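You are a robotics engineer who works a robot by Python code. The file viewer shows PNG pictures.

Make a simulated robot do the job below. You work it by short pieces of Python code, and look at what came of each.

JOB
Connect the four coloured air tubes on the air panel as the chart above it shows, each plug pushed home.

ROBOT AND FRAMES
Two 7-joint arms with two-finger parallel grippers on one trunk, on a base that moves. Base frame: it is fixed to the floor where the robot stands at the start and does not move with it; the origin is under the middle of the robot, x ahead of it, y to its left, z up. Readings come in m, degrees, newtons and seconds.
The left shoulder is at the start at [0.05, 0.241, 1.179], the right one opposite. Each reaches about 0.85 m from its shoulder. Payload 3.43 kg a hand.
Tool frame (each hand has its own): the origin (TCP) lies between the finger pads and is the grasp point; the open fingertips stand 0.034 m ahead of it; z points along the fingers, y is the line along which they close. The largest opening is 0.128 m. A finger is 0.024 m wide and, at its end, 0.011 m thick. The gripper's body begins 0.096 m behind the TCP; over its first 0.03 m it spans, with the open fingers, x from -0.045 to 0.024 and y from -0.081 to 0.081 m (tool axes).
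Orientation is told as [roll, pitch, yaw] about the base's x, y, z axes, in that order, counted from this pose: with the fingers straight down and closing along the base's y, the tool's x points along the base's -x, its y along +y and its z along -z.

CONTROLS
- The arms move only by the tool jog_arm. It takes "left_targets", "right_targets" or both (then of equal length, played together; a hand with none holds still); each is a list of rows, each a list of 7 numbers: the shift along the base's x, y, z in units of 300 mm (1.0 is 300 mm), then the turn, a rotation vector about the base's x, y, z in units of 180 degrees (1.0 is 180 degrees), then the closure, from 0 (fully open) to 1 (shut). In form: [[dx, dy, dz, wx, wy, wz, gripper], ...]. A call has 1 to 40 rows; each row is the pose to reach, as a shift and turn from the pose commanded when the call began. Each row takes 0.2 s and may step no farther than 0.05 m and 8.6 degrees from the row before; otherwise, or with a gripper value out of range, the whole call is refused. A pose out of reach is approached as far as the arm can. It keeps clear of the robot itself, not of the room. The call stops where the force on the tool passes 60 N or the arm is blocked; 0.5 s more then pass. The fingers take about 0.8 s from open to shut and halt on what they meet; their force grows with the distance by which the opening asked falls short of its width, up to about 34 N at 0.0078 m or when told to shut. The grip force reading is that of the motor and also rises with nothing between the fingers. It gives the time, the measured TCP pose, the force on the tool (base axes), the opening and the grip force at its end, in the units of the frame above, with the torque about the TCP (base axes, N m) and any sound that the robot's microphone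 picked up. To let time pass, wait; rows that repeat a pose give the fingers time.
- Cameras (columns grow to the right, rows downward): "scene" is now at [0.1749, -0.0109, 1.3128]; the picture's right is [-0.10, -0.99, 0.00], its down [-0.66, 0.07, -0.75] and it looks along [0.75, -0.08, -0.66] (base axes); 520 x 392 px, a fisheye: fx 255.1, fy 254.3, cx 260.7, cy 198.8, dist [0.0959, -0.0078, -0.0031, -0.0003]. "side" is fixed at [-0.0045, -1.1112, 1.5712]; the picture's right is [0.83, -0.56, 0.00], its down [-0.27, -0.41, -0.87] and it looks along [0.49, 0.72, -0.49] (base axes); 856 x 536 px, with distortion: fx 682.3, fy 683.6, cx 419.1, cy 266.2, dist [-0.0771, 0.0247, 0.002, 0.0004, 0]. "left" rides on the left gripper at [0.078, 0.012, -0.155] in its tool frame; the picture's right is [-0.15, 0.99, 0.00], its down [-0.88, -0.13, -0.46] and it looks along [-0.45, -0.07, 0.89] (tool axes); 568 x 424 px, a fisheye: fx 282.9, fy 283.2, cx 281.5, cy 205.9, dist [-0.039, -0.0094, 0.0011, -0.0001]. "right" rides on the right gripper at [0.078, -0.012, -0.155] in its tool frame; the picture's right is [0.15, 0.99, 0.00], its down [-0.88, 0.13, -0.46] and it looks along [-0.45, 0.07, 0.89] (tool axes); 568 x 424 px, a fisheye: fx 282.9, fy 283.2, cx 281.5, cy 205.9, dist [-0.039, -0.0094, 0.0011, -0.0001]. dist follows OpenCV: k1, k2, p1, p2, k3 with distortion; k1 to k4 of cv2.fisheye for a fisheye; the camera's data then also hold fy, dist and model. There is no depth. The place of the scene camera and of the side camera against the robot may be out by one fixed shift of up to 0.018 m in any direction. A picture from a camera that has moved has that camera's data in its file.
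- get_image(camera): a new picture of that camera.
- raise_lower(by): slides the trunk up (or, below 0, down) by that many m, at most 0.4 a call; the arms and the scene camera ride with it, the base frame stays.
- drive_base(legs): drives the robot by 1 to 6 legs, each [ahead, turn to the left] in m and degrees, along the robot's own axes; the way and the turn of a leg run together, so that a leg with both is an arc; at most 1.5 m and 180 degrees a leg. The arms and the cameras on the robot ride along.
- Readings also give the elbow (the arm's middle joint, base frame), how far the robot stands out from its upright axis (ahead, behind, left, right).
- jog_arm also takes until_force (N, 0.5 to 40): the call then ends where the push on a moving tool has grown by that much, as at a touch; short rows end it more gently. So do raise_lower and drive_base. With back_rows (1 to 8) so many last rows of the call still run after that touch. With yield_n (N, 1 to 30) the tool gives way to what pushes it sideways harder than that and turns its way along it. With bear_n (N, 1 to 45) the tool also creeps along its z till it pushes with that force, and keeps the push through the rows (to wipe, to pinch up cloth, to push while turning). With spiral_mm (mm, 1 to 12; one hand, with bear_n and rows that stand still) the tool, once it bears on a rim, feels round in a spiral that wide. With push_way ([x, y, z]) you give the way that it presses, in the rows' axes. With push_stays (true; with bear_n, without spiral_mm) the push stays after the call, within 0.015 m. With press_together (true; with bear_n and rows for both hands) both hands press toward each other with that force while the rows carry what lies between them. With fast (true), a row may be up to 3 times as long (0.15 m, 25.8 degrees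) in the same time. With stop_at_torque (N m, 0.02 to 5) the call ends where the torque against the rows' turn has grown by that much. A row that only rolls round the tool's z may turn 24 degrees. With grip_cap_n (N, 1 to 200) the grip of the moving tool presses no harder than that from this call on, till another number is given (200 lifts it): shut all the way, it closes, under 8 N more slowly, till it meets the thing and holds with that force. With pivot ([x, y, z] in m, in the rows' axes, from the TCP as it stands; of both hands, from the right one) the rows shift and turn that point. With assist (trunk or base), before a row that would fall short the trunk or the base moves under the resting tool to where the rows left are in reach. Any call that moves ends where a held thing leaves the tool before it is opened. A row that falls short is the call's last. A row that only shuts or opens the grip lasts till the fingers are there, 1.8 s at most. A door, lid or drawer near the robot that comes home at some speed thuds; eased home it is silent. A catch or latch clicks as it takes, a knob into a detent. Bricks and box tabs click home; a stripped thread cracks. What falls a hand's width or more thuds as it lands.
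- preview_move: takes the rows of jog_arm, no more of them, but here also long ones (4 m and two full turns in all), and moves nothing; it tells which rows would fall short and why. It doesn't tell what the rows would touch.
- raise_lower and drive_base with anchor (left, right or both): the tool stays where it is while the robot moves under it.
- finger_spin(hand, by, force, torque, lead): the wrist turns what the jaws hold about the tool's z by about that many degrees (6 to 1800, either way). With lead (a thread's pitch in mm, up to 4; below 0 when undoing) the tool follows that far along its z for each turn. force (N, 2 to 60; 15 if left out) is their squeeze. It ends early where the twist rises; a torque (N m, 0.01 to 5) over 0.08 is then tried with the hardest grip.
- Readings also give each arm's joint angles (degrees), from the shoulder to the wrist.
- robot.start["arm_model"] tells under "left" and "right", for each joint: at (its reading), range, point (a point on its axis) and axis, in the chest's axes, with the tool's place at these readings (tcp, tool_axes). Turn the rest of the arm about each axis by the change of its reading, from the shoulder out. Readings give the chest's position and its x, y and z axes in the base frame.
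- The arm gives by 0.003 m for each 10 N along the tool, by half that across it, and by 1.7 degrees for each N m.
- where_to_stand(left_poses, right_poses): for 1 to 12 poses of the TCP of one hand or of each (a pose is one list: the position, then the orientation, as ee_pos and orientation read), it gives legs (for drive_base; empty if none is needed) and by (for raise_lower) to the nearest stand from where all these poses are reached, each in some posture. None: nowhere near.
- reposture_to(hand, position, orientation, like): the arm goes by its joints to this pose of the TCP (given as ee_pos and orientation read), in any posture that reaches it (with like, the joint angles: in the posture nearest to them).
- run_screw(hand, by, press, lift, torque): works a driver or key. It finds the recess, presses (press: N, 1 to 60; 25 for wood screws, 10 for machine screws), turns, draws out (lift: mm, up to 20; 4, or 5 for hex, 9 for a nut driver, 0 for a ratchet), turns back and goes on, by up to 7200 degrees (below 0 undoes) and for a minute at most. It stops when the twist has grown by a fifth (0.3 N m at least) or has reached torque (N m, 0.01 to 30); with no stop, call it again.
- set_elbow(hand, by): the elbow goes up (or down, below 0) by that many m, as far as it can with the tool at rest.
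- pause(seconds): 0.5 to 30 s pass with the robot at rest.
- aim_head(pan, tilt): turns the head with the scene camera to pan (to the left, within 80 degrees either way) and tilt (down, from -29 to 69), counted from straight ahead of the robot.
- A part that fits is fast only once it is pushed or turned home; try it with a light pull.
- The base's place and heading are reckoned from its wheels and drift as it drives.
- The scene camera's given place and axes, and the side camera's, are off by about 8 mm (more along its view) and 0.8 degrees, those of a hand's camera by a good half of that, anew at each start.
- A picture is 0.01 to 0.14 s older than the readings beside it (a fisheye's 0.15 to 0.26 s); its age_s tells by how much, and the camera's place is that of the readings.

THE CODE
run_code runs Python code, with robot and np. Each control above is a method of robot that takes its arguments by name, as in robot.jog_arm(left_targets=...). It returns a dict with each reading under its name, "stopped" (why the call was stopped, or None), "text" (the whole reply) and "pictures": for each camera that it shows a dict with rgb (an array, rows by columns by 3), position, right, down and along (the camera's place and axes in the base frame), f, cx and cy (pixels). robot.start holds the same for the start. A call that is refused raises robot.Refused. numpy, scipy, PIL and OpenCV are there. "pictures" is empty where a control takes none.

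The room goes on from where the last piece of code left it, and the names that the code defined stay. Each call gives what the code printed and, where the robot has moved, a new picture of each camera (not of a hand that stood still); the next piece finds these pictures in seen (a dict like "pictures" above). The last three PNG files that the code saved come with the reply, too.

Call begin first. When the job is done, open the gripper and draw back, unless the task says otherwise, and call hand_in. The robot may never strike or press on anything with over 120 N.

Request:
begin()

```text
The code runs in /workdir/runs/start0.
t: 0.0
left_ee_pos: [0.3448, 0.1401, 1.2095]
left_orientation: [-0.1, 0.1, 0.0]
left_ft_force: [-0.9, -1.0, 0.2]
left_wrist_torque: [-0.02, 0.0, 0.02]
left_gripper_width: 0.128
left_grip_force: 0.0
left_joint angles: [119.5, 35.0, -74.1, 103.1, -56.0, 113.8, -100.9]
left_elbow: [0.2791, 0.4038, 1.312]
right_ee_pos: [0.2946, -0.0784, 1.2298]
right_orientation: [0.0, 0.0, 0.0]
right_ft_force: [0.1, 0.0, 0.6]
right_wrist_torque: [-0.01, -0.03, -0.03]
right_gripper_width: 0.128
right_grip_force: 0.1
right_joint angles: [124.8, 25.0, -72.3, 103.1, 130.8, -110.4, 90.9]
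right_elbow: [0.2821, -0.3534, 1.3484]
trunk travel left (down, up): [-0.35, 0.051]
robot x, y, heading: [0.0016, 0.0003, 0.3]
stands out: [0.39, 0.28, 0.469, 0.418]
chest position: [0.0006, -0.0006, 1.179]
chest axes: [[1.0, 0.0, 0.0], [0.0, 1.0, 0.0], [0.0, 0.0, 1.0]]
head pan, tilt: [-5.9, 41.4]
at 0 s; pictures: scene, right, left, side
```

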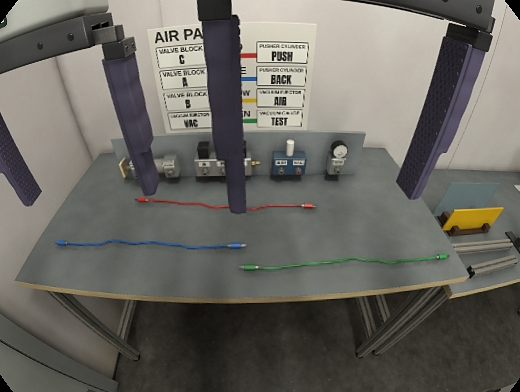

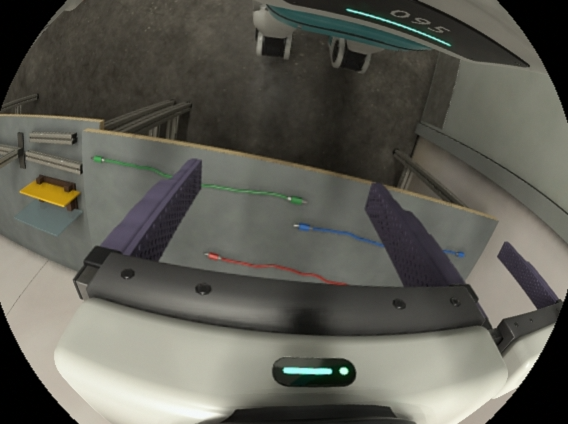

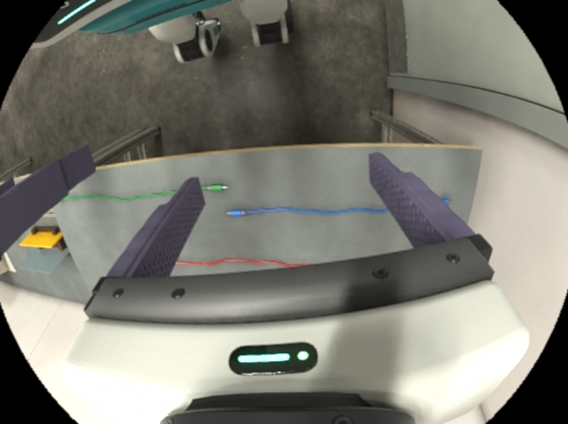

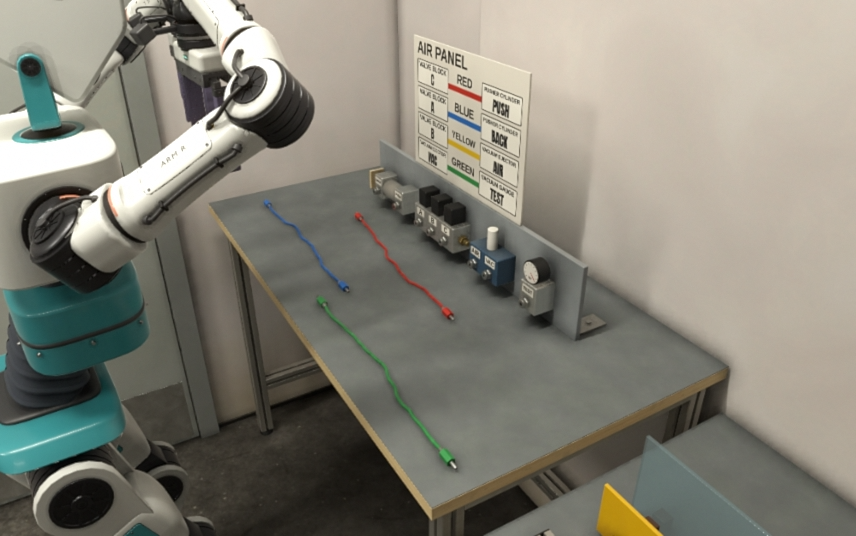

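```python
import numpy as np, cv2, os
from PIL import Image
print(robot.start.keys())
for k,v in robot.start.items():
    if k not in('pictures','text'): print(k,v)
for k,p in robot.start['pictures'].items():
    print(k,{a:b for a,b in p.items() if a!='rgb'})
def up(p,name,box=None,s=3):
    im=p['rgb'] if isinstance(p,dict) else p
    if box: im=im[box[1]:box[3],box[0]:box[2]]
    Image.fromarray(cv2.resize(np.ascontiguousarray(im),None,fx=s,fy=s,interpolation=cv2.INTER_CUBIC)).save(name)
P=robot.start['pictures']
up(P['scene'],'a.png',(0,0,520,320),3)
up(P['side'],'b.png',(340,20,640,360),4)
```

```text
dict_keys(['stopped', 'text', 't', 'left_ee_pos', 'left_orientation', 'left_ft_force', 'left_wrist_torque', 'left_gripper_width', 'left_grip_force', 'left_joint angles', 'left_elbow', 'right_ee_pos', 'right_orientation', 'right_ft_force', 'right_wrist_torque', 'right_gripper_width', 'right_grip_force', 'right_joint angles', 'right_elbow', 'trunk travel left (down, up)', 'robot x, y, heading', 'stands out', 'chest position', 'chest axes', 'head pan, tilt', 'pictures', 'arm_model'])
stopped None
t 0.0
left_ee_pos [0.3448, 0.1401, 1.2095]
left_orientation [-0.1, 0.1, 0.0]
left_ft_force [-0.9, -1.0, 0.2]
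left_wrist_torque [-0.02, 0.0, 0.02]
left_gripper_width 0.128
left_grip_force 0.0
left_joint angles [119.5, 35.0, -74.1, 103.1, -56.0, 113.8, -100.9]
left_elbow [0.2791, 0.4038, 1.312]
right_ee_pos [0.2946, -0.0784, 1.2298]
right_orientation [0.0, 0.0, 0.0]
right_ft_force [0.1, 0.0, 0.6]
right_wrist_torque [-0.01, -0.03, -0.03]
right_gripper_width 0.128
right_grip_force 0.1
right_joint angles [124.8, 25.0, -72.3, 103.1, 130.8, -110.4, 90.9]
right_elbow [0.2821, -0.3534, 1.3484]
trunk travel left (down, up) [-0.35, 0.051]
robot x, y, heading [0.0016, 0.0003, 0.3]
stands out [0.39, 0.28, 0.469, 0.418]
chest position [0.0006, -0.0006, 1.179]
chest axes [[1.0, 0.0, 0.0], [0.0, 1.0, 0.0], [0.0, 0.0, 1.0]]
head pan, tilt [-5.9, 41.4]
arm_model {'left': {'at': [119.53, 35.01, -74.06, 103.13, -56.04, 113.83, -100.86], 'range': [[-66.0, 170.0], [-23.0, 147.0], [-147.0, 147.0], [2.0, 144.0], [-164.0, 164.0], [-115.0, 115.0], [-172.0, 172.0]], 'point': [[0.05, 0.1768, 0.0], [0.05, 0.2412, 0.0], [0.1163, 0.2945, 0.0375], [0.2778, 0.4032, 0.1354], [0.3099, 0.3247, 0.1845], [0.3454, 0.1416, 0.2673], [0.3453, 0.1415, 0.2123]], 'axis': [[0.0, -1.0, 0.0], [-0.4929, 0.0, 0.8701], [-0.7127, -0.5737, -0.4037], [0.611, -0.225, -0.759], [-0.1737, 0.8973, -0.4058], [0.9819, 0.1893, -0.0016], [0.0012, 0.0022, 1.0]], 'slides': [False, False, False, False, False, False, False], 'tcp': [0.3451, 0.1411, 0.0313], 'tool_axes': [[-1.0, -0.0009, 0.0012], [-0.0009, 1.0, -0.0022], [-0.0012, -0.0022, -1.0]]}, 'right': {'at': [124.76, 25.01, -72.34, 103.1, 130.77, -110.43, 90.91], 'range': [[-66.0, 170.0], [-23.0, 147.0], [-147.0, 147.0], [2.0, 144.0], [-164.0, 164.0], [-115.0, 115.0], [-172.0, 172.0]], 'point': [[0.05, -0.1767, 0.0], [0.05, -0.2411, 0.0], [0.1192, -0.2805, 0.048], [0.284, -0.3549, 0.1697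], [0.2978, -0.2693, 0.2155], [0.2947, -0.0782, 0.2868], [0.2947, -0.0782, 0.2318]], 'axis': [[0.0, -1.0, 0.0], [0.5701, 0.0, -0.8216], [0.7446, -0.4228, 0.5166], [-0.6486, -0.275, 0.7097], [-0.0149, 0.9369, 0.3494], [0.9999, 0.0159, -0.0002], [-0.0002, 0.0004, -1.0]], 'slides': [False, False, False, False, False, False, False], 'tcp': [0.2947, -0.0781, 0.0508], 'tool_axes': [[-1.0, 0.0, 0.0002], [0.0, 1.0, 0.0004], [-0.0002, 0.0004, -1.0]]}}
scene {'position': array([ 0.1749, -0.0109,  1.3128]), 'right': array([-0.1027, -0.9947,  0.    ]), 'down': array([-0.6581,  0.068 , -0.7499]), 'along': array([ 0.7459, -0.077 , -0.6616]), 'f': 255.1, 'cx': 260.7, 'cy': 198.8, 'fy': 254.3, 'dist': array([ 0.0959, -0.0078, -0.0031, -0.0003]), 'model': 'fisheye', 'age_s': 0.194}
right {'position': array([ 0.2182, -0.0905,  1.3853]), 'right': array([-0.1474,  0.989 ,  0.0011]), 'down': array([0.8803, 0.1307, 0.456 ]), 'along': array([ 0.4508,  0.0681, -0.89  ]), 'f': 282.9, 'cx': 281.5, 'cy': 205.9, 'fy': 283.2, 'dist': array([-0.039 , -0.0094,  0.0011, -0.0001]), 'model': 'fisheye', 'age_s': 0.203}
left {'position': array([0.2688, 0.1532, 1.3655]), 'right': array([ 0.1463,  0.9893, -0.0028]), 'down': array([ 0.8805, -0.1289,  0.4562]), 'along': array([ 0.4508, -0.0692, -0.8899]), 'f': 282.9, 'cx': 281.5, 'cy': 205.9, 'fy': 283.2, 'dist': array([-0.039 , -0.0094,  0.0011, -0.0001]), 'model': 'fisheye', 'age_s': 0.194}
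side {'position': array([-0.0045, -1.1112,  1.5712]), 'right': array([ 0.8296, -0.5584,  0.    ]), 'down': array([-0.2737, -0.4066, -0.8717]), 'along': array([ 0.4868,  0.7231, -0.4901]), 'f': 682.3, 'cx': 419.1, 'cy': 266.2, 'fy': 683.6, 'dist': array([-0.0771,  0.0247,  0.002 ,  0.0004,  0.    ]), 'model': 'radial', 'age_s': 0.096}
at 0 s; pictures: a.png, b.png
```

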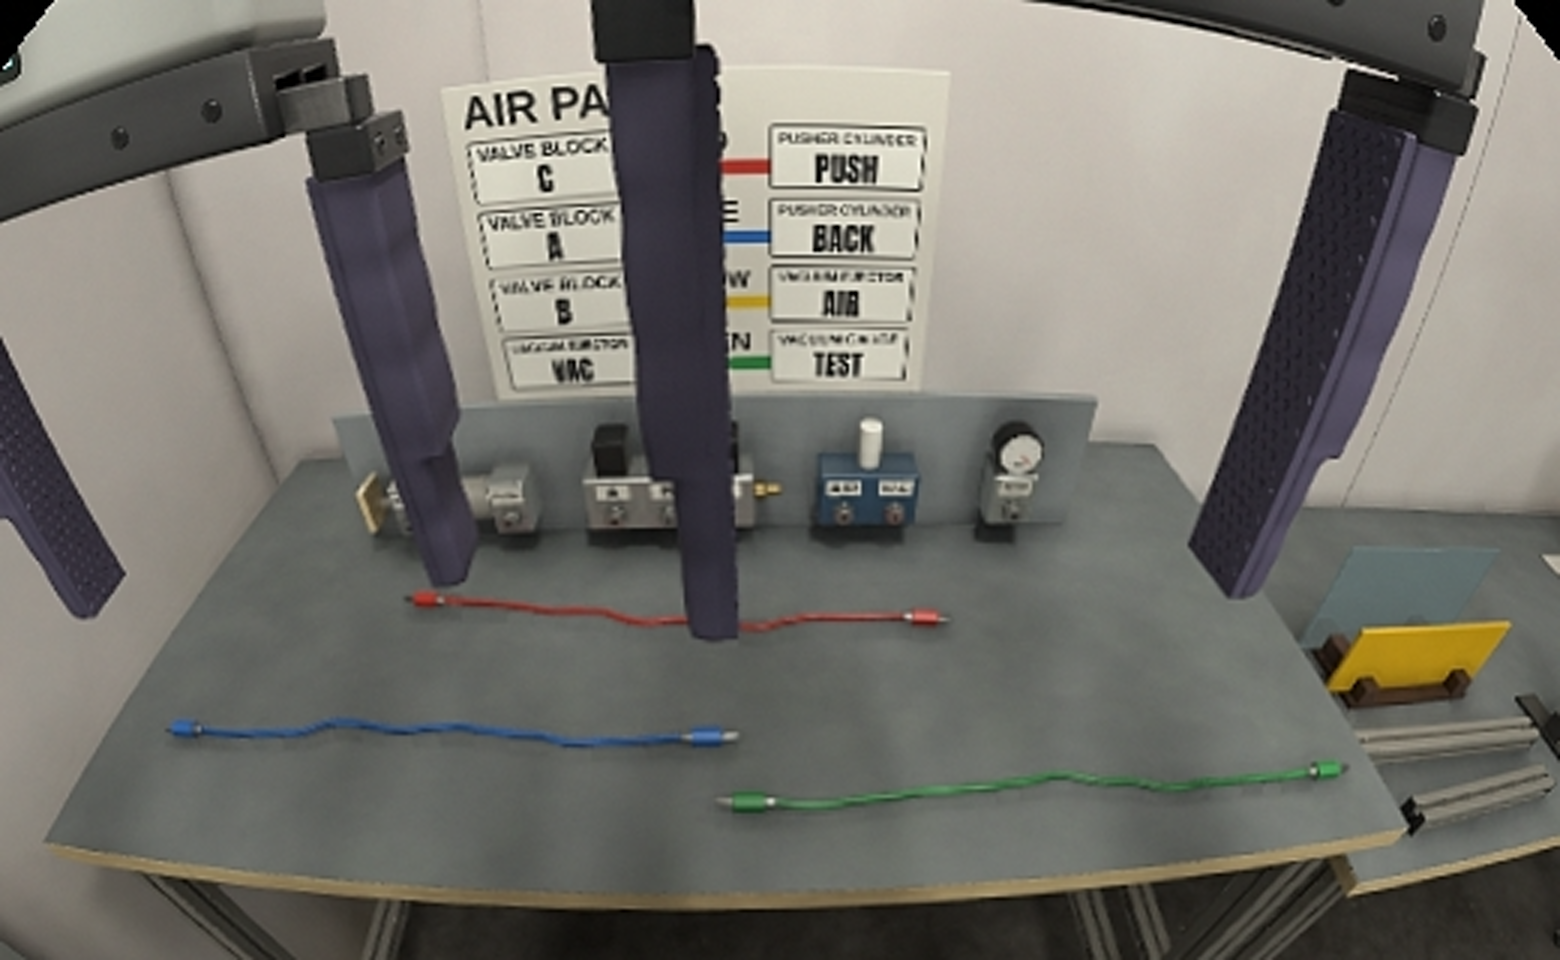

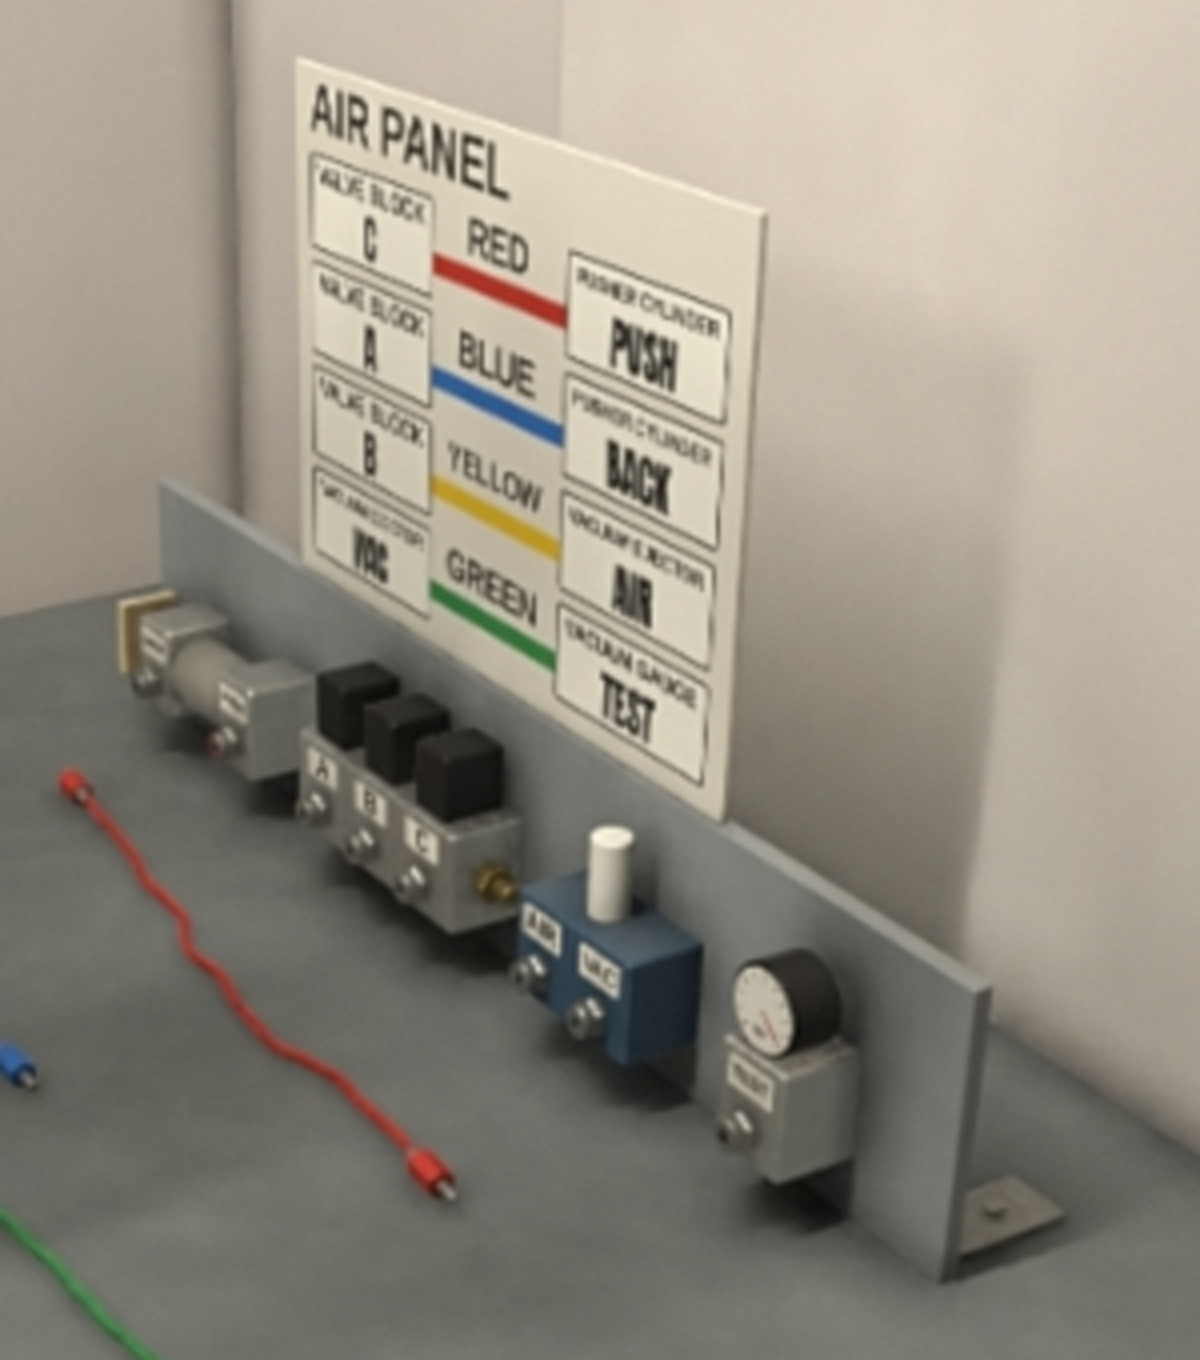

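```python
from scipy.spatial.transform import Rotation as Rot
def Kmat(p): return np.array([[p['f'],0,p['cx']],[0,p.get('fy',p['f']),p['cy']],[0,0,1.]])
def Rcam(p): return np.stack([p['right'],p['down'],p['along']],1)
def ray(p,uv):
    uv=np.array(uv,float).reshape(-1,1,2)
    if p['model']=='fisheye':
        d=np.array(p['dist'],float)
        x=(uv[:,0,0]-p['cx'])/p['f']; y=(uv[:,0,1]-p['cy'])/p['fy']
        td=np.hypot(x,y); t=td.copy()
        for _ in range(20):
            f=t*(1+d[0]*t**2+d[1]*t**4+d[2]*t**6+d[3]*t**8)-td
            g=1+3*d[0]*t**2+5*d[1]*t**4+7*d[2]*t**6+9*d[3]*t**8
            t-=f/g
        s=np.sin(t)/np.maximum(td,1e-9)
        v=np.stack([x*s,y*s,np.cos(t)],1)
    else:
        n=cv2.undistortPoints(uv,Kmat(p),np.array(p['dist'],float))[:,0]
        v=np.c_[n,np.ones(len(n))]; v/=np.linalg.norm(v,axis=1)[:,None]
    v=v@Rcam(p).T
    return v[0] if len(v)==1 else v
def proj(p,X):
    X=np.array(X,float).reshape(-1,3)
    c=(X-p['position'])@Rcam(p)
    if p['model']=='fisheye':
        d=p['dist']; r=np.hypot(c[:,0],c[:,1]); t=np.arctan2(r,c[:,2])
        td=t*(1+d[0]*t**2+d[1]*t**4+d[2]*t**6+d[3]*t**8)
        s=td/np.maximum(r,1e-9)
        o=np.stack([p['cx']+p['f']*s*c[:,0],p['cy']+p['fy']*s*c[:,1]],1)
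    else:
        o=cv2.projectPoints(c,np.zeros(3),np.zeros(3),Kmat(p),np.array(p['dist'],float))[0][:,0]
    return o[0] if len(o)==1 else o
def tri(obs):
    A=np.zeros((3,3));b=np.zeros(3)
    for p,uv in obs:
        d=ray(p,uv);M=np.eye(3)-np.outer(d,d);A+=M;b+=M@p['position']
    X=np.linalg.solve(A,b)
    return X,[round(float(np.linalg.norm(proj(p,X)-uv)),1) for p,uv in obs]
def onz(p,uv,z):
    d=ray(p,uv);return p['position']+d*(z-p['position'][2])/d[2]
def onx(p,uv,x):
    d=ray(p,uv);return p['position']+d*(x-p['position'][0])/d[0]
np.set_printoptions(precision=4,suppress=True,linewidth=150)
S,D,L,R=P['scene'],P['side'],P['left'],P['right']
for n,o in dict(
 redR=[(S,(309,206)),(D,(447,313)),(R,(214,256))],
 redL=[(S,(142,200)),(D,(358,216))],
 blueR=[(S,(236,246)),(D,(343,286)),(R,(303,227)),(L,(236,213))],
 blueL=[(S,(61,243)),(D,(268,205)),(R,(459,253)),(L,(446,201))],
 greenL=[(S,(249,267)),(D,(322,302)),(R,(296,200)),(L,(216,188))],
 greenR=[(S,(442,257)),(D,(447,457)),(R,(99,159))],
 tFL=[(S,(16,280)),(D,(210,204))],
 tFR=[(S,(468,277)),(D,(432,508))],
 tBR=[(S,(385,148)),(D,(729,368))],
 test=[(S,(337,170)),(D,(523,303))],
 vac=[(S,(298,171)),(D,(485,275))],
 air=[(S,(281,171)),(D,(471,263))],
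 A=[(S,(205,171)),(D,(417,222))],
 push=[(S,(170,173)),(D,(395,206))],
 panelTR=[(S,(365,133)),(D,(586,268))],
 panelTL=[(S,(111,139)),(D,(380,141))],
 chartTR=[(S,(316,24)),(D,(531,73))],
).items(): print(n,*tri(o))
```

```text
redR [ 0.6751 -0.1983  0.8248] [1.4, 0.8, 2.0]
redL [0.7495 0.2877 0.8297] [0.3, 0.4]
blueR [0.5514 0.009  0.8258] [2.4, 1.3, 1.1, 2.6]
blueL [0.5946 0.5132 0.8155] [2.8, 0.5, 2.3, 1.5]
greenL [ 0.4868 -0.0195  0.8251] [3.7, 1.7, 1.8, 2.9]
greenR [ 0.4479 -0.5122  0.8209] [1.8, 0.8, 2.3]
tFL [0.4719 0.6165 0.8138] [1.4, 1.4]
tFR [ 0.3834 -0.5696  0.8077] [0.6, 1.1]
tBR [ 1.0043 -0.6191  0.8141] [0.0, 0.1]
test [ 0.7768 -0.3083  0.873 ] [0.7, 1.1]
vac [ 0.7817 -0.1858  0.8736] [0.5, 0.8]
air [ 0.7848 -0.1344  0.876 ] [0.2, 0.3]
A [0.7996 0.09   0.8801] [0.9, 1.2]
push [0.8063 0.1978 0.8785] [0.8, 1.0]
panelTR [ 0.8313 -0.4025  0.9741] [0.2, 0.3]
panelTL [0.8773 0.3834 0.9786] [0.4, 0.6]
chartTR [ 0.8404 -0.213   1.2778] [1.3, 1.7]
at 0 s; pictures: none, as the robot has not moved
```

```python
R0=np.array([[-1,0,0],[0,1,0],[0,0,-1.]])
def ori2R(o): return Rot.from_euler('xyz',o,degrees=True).as_matrix()@R0
def R2ori(M): return Rot.from_matrix(M@R0.T).as_euler('xyz',degrees=True)
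last=dict(robot.start)
grip={'left':0.,'right':0.}
def upd(r):
    global last
    for k,v in r.items():
        if k not in('pictures','text'): last[k]=v
    return r
def pose(h): return np.array(last[h+'_ee_pos']),ori2R(last[h+'_orientation'])
def st(h,r=None):
    r=r or last
    print(h,'t',r.get('t'),'pos',r[h+'_ee_pos'],'ori',r[h+'_orientation'],'F',r[h+'_ft_force'],'T',r[h+'_wrist_torque'],'w',r[h+'_gripper_width'],'gf',r[h+'_grip_force'],'stop',r.get('stopped'))
def rows_rel(d,rv,g,step=0.04,astep=7.,n=None,g0=None):
    d=np.array(d,float);rv=np.array(rv,float)
    if n is None: n=max(1,int(np.ceil(max(np.linalg.norm(d)/step,np.degrees(np.linalg.norm(rv))/astep))))
    return [list(d*(i/n)/0.3)+list(rv*(i/n)/np.pi)+[g] for i in range(1,n+1)]
n=8
r=upd(robot.jog_arm(left_targets=rows_rel([0,0.2,0],[0,0,0],0,n=n),right_targets=rows_rel([0.05,-0.26,0],[0,0,0],0,n=n)))
print(r['text'])
```

```text
t: 2.2
left_ee_pos: [0.3439, 0.3393, 1.2114]
left_orientation: [-0.2, 0.1, 0.0]
left_ft_force: [0.8, -0.5, -0.1]
left_wrist_torque: [-0.04, -0.01, 0.04]
left_gripper_width: 0.128
left_grip_force: 0.1
left_joint angles: [147.3, 63.3, -109.0, 103.2, -56.8, 115.7, -136.6]
left_elbow: [0.1419, 0.5107, 1.3048]
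right_ee_pos: [0.3464, -0.3369, 1.231]
right_orientation: [0.1, 0.0, 0.0]
right_ft_force: [0.4, -0.2, -0.2]
right_wrist_torque: [-0.01, -0.01, 0.01]
right_gripper_width: 0.128
right_grip_force: 0.2
right_joint angles: [153.7, 59.8, -115.4, 99.7, 126.0, -115.2, 41.0]
right_elbow: [0.1343, -0.5012, 1.3296]
left joints allow a turn about the tool's z of: [30.0, -310.0]
right joints allow a turn about the tool's z of: [130.0, -210.0]
trunk travel left (down, up): [-0.35, 0.051]
robot x, y, heading: [0.0016, 0.0003, 0.3]
stands out: [0.394, 0.28, 0.577, 0.569]
chest position: [0.0005, -0.0006, 1.1787]
chest axes: [[1.0, 0.0, 0.0001], [0.0, 1.0, 0.0], [-0.0001, 0.0, 1.0]]
head pan, tilt: [-5.9, 41.4]
at 2 s; pictures: scene, right, left, side
```

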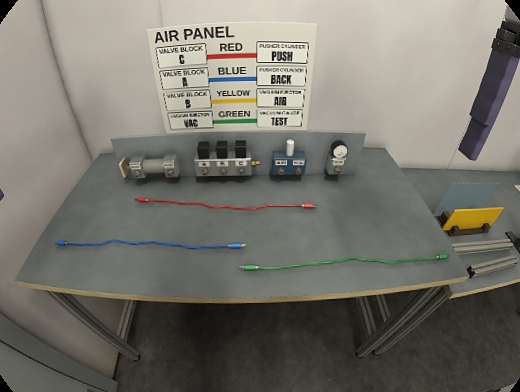

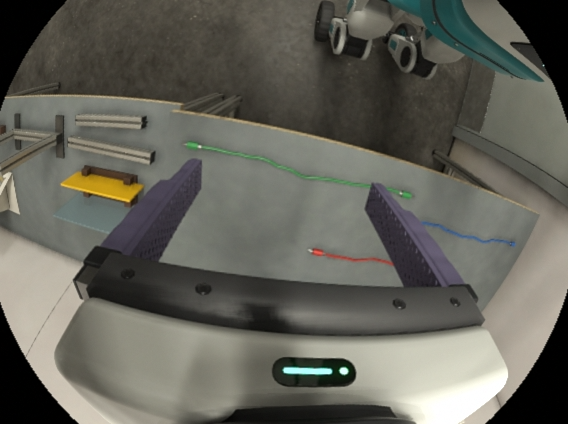

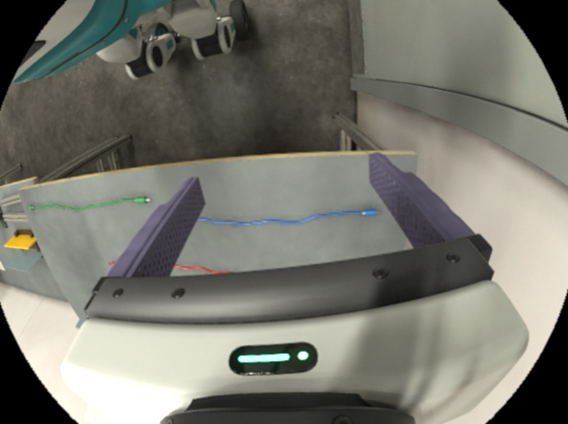

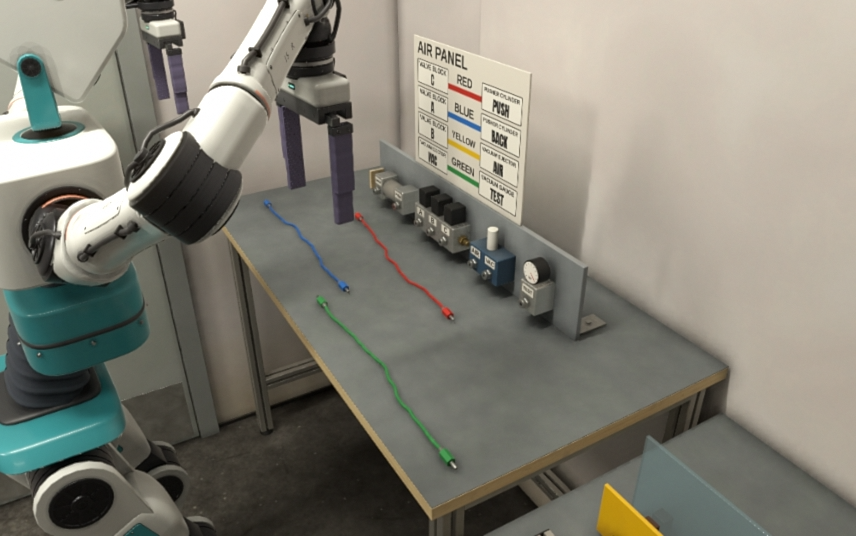

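```python
def img(c):
    r=robot.get_image(camera=c); return r['pictures'][c]
views=[]
for pan,tilt in [(-55,35),(-80,30),(-30,65),(30,65),(70,35),(0,10)]:
    upd(robot.aim_head(pan=pan,tilt=tilt)); robot.pause(seconds=0.5); views.append(img('scene'))
for i in range(3):
    up(np.hstack([views[2*i]['rgb'],views[2*i+1]['rgb']]),f'v{i}.png',None,1.9)
```

```text
at 15 s; pictures: scene, side, v0.png, v1.png, v2.png
```

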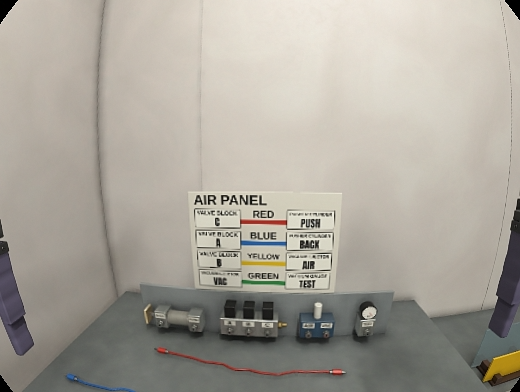

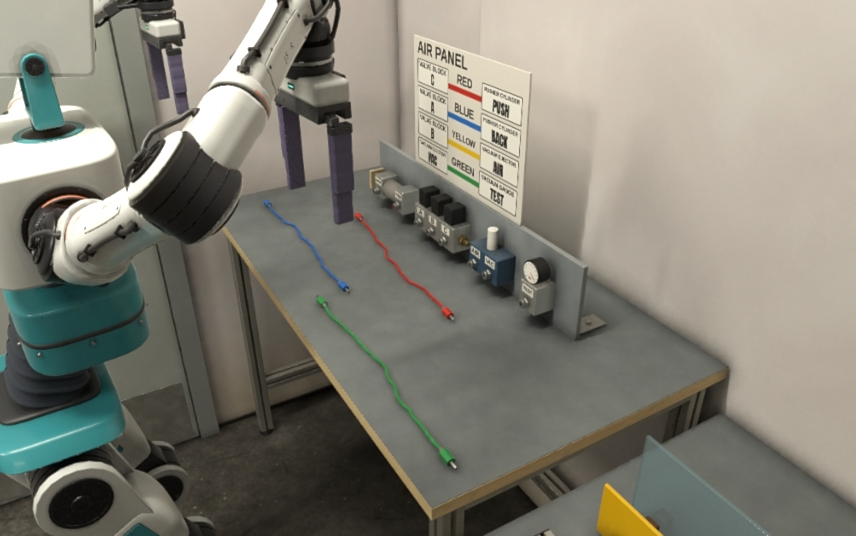

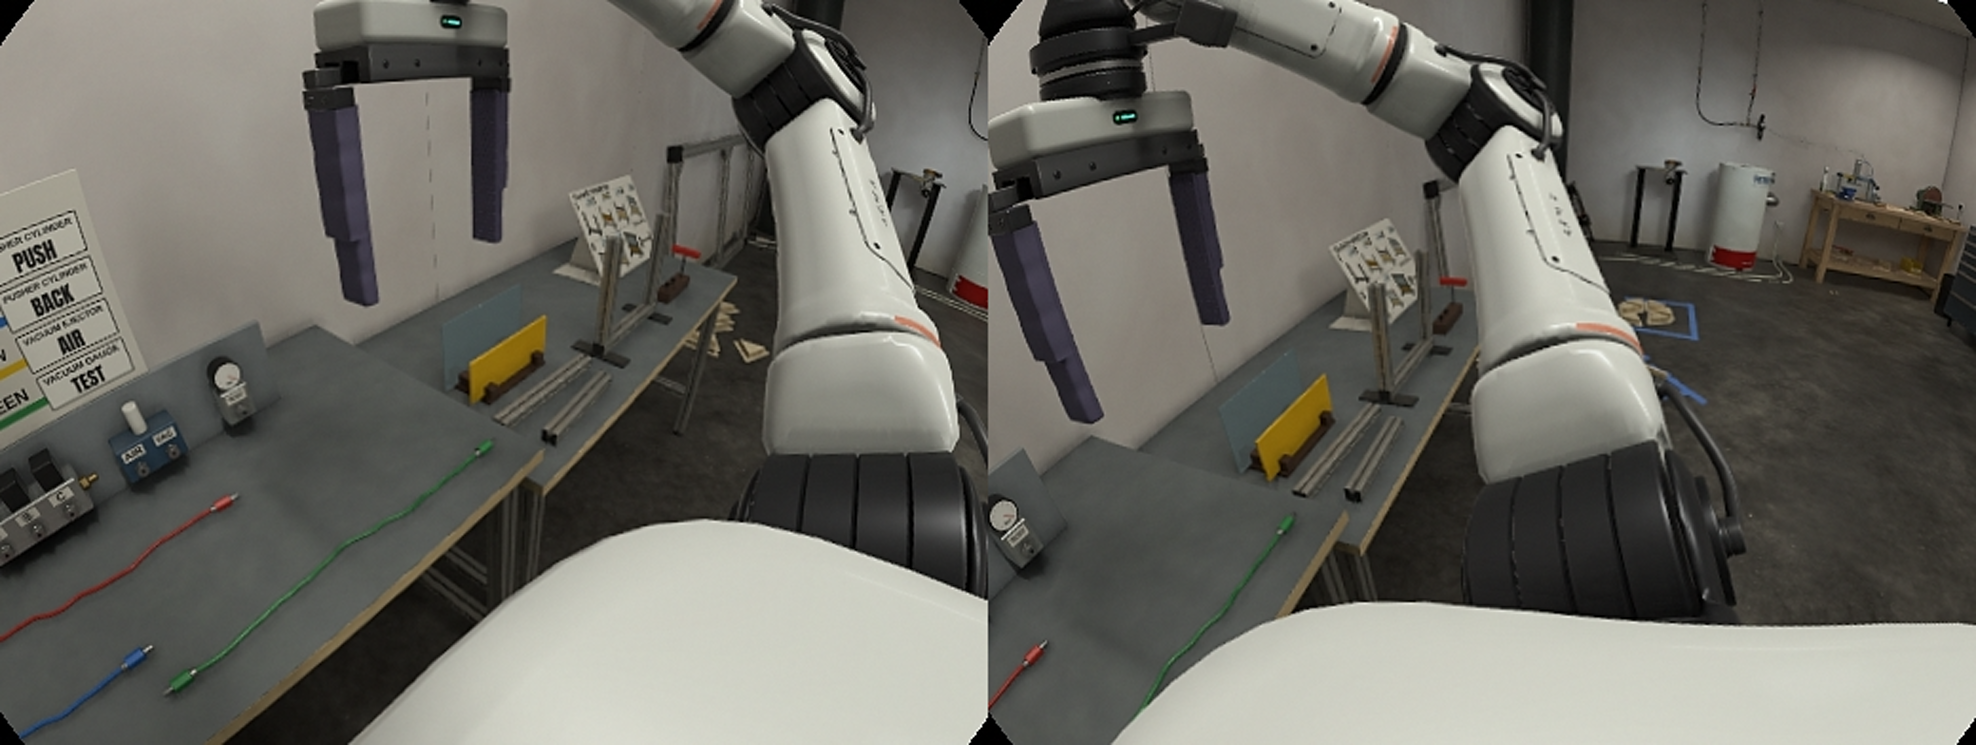

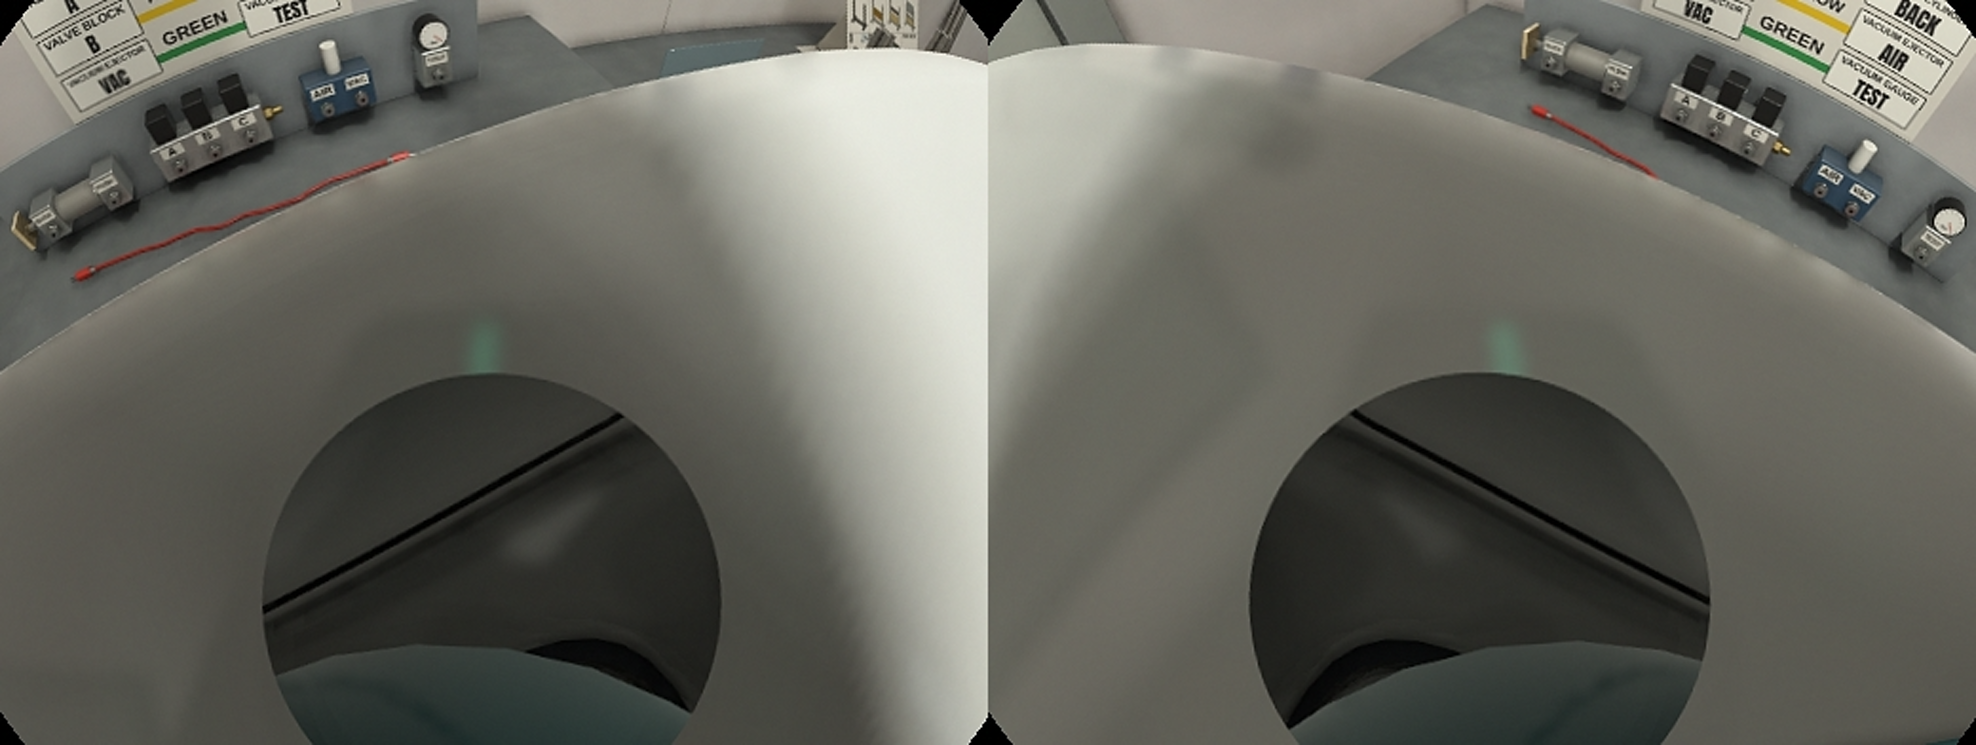

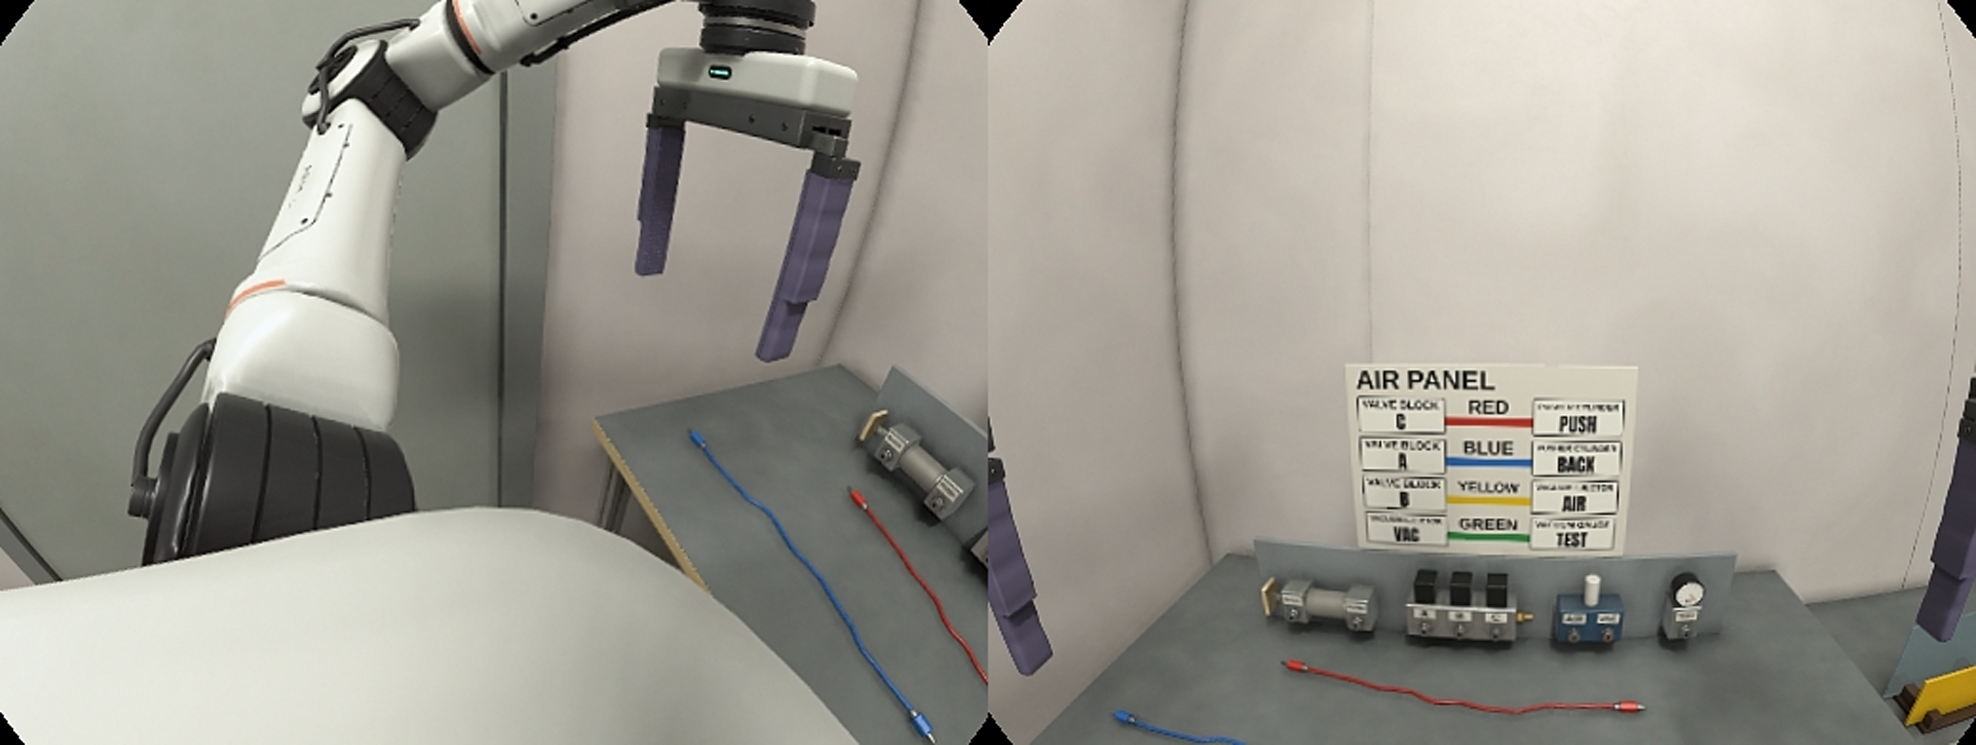

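```python
upd(robot.aim_head(pan=-4,tilt=40))
def ony(p,uv,y):
    d=ray(p,uv);return p['position']+d*(y-p['position'][1])/d[1]
for n,uv in dict(chest=(118,150),chest2=(135,255),teal=(147,310),pelvis=(137,440),pelvis2=(105,370),knee=(180,470)).items():
    print(n,[ony(D,uv,y) for y in (-0.15,0,0.12)])
print('floor/wall',onz(L,(386,20),0),onz(L,(388,70),0),onz(L,(390,100),0), onz(D,(215,437),0),onz(D,(150,452),0))
print('wheels',onz(R,(272,58),0.1),onz(R,(350,68),0.1),onz(L,(190,60),0.1),onz(L,(270,43),0.1))
print('leg',onz(D,(265,432),0), onz(S,(135,360),0),onz(S,(360,358),0))
for ori in ([0,0,-4],[0,-20,-4],[0,-35,-4]):
    print(ori,robot.where_to_stand(right_poses=[[0.77,-0.31,0.9]+ori,[0.78,0.0,0.9]+ori],left_poses=[[0.8,0.29,0.9]+ori,[0.78,0.0,0.9]+ori])['text'])
print(ori2R([0,-20,0]))
```

```text
chest [array([ 0.1442, -0.15  ,  1.2594]), array([0.1674, 0.    , 1.2107]), array([0.1859, 0.12  , 1.1718])]
chest2 [array([ 0.1361, -0.15  ,  1.0981]), array([0.1581, 0.    , 1.0243]), array([0.1756, 0.12  , 0.9652])]
teal [array([ 0.1353, -0.15  ,  1.0018]), array([0.1571, 0.    , 0.913 ]), array([0.1745, 0.12  , 0.8419])]
pelvis [array([ 0.0713, -0.15  ,  0.7655]), array([0.0832, 0.    , 0.6397]), array([0.0926, 0.12  , 0.5391])]
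pelvis2 [array([ 0.0539, -0.15  ,  0.9204]), array([0.063 , 0.    , 0.8188]), array([0.0703, 0.12  , 0.7376])]
knee [array([ 0.1266, -0.15  ,  0.6647]), array([0.1471, 0.    , 0.5232]), array([0.1634, 0.12  , 0.41  ])]
floor/wall [0.0247 0.7022 0.    ] [0.2934 0.6759 0.    ] [0.4498 0.6725 0.    ] [0.3649 0.6358 0.    ] [0.1648 0.6845 0.    ]
wheels [ 0.154  -0.1409  0.1   ] [0.1352 0.21   0.1   ] [ 0.122  -0.2445  0.1   ] [0.1223 0.1211 0.1   ]
leg [0.5122 0.5673 0.    ] [0.5059 0.5857 0.    ] [ 0.4192 -0.5289 -0.    ]
[0, 0, -4] legs: [[0.225, 0.0]]
by: 0.0
[0, -20, -4] legs: [[0.225, 0.0]]
by: 0.0
[0, -35, -4] legs: [[0.225, 0.0]]
by: 0.0
[[-0.9397  0.      0.342 ]
 [ 0.      1.      0.    ]
 [-0.342   0.     -0.9397]]
at 16 s; pictures: scene, side
```

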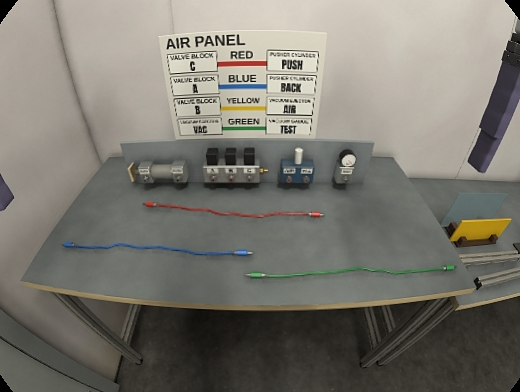

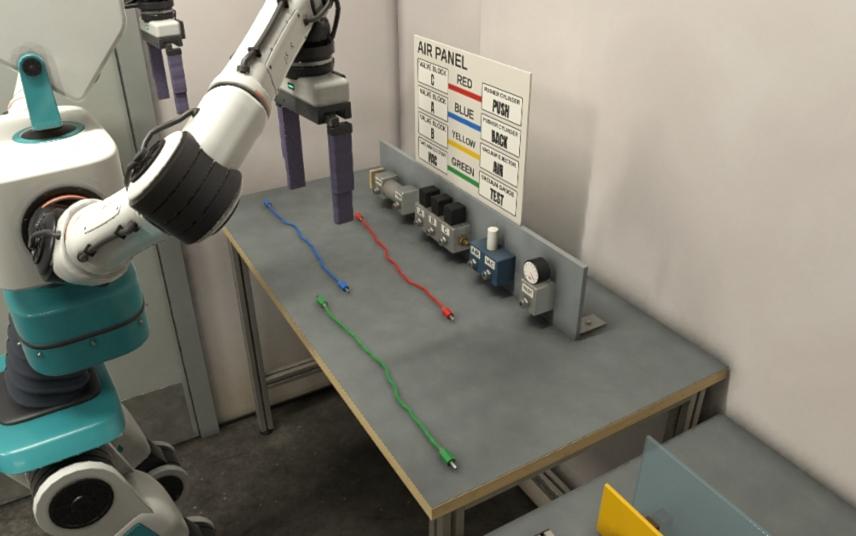

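```python
r=upd(robot.raise_lower(by=-0.27)); st('left');st('right')
robot.pause(seconds=0.5)
v1=img('scene'); vl=img('left'); vr=img('right')
def bright(im,g=0.6): return (255*(im/255.)**g).astype(np.uint8)
up(bright(v1['rgb']),'a.png',None,2.5)
up(bright(np.hstack([vl['rgb'],vr['rgb']])),'b.png',None,1.6)
r=upd(robot.raise_lower(by=0.27)); st('left');st('right')
```

```text
left t 20.0 pos [0.3431, 0.339, 0.9421] ori [-0.1, 0.1, 0.0] F [-0.3, -0.6, 0.9] T [-0.01, 0.02, 0.0] w 0.128 gf 0.0 stop None
right t 20.0 pos [0.3455, -0.336, 0.9612] ori [0.0, 0.0, 0.0] F [0.4, 0.1, -0.4] T [0.01, -0.01, -0.01] w 0.128 gf 0.1 stop None
left t 24.4 pos [0.3444, 0.3399, 1.21] ori [-0.1, 0.1, 0.0] F [0.5, -0.4, 0.3] T [-0.01, 0.02, 0.03] w 0.128 gf 0.1 stop None
right t 24.4 pos [0.3451, -0.3359, 1.2293] ori [0.0, 0.0, 0.0] F [-0.2, -0.7, -0.2] T [0.03, 0.01, 0.01] w 0.128 gf 0.0 stop None
at 24 s; pictures: scene, side, a.png, b.png
```

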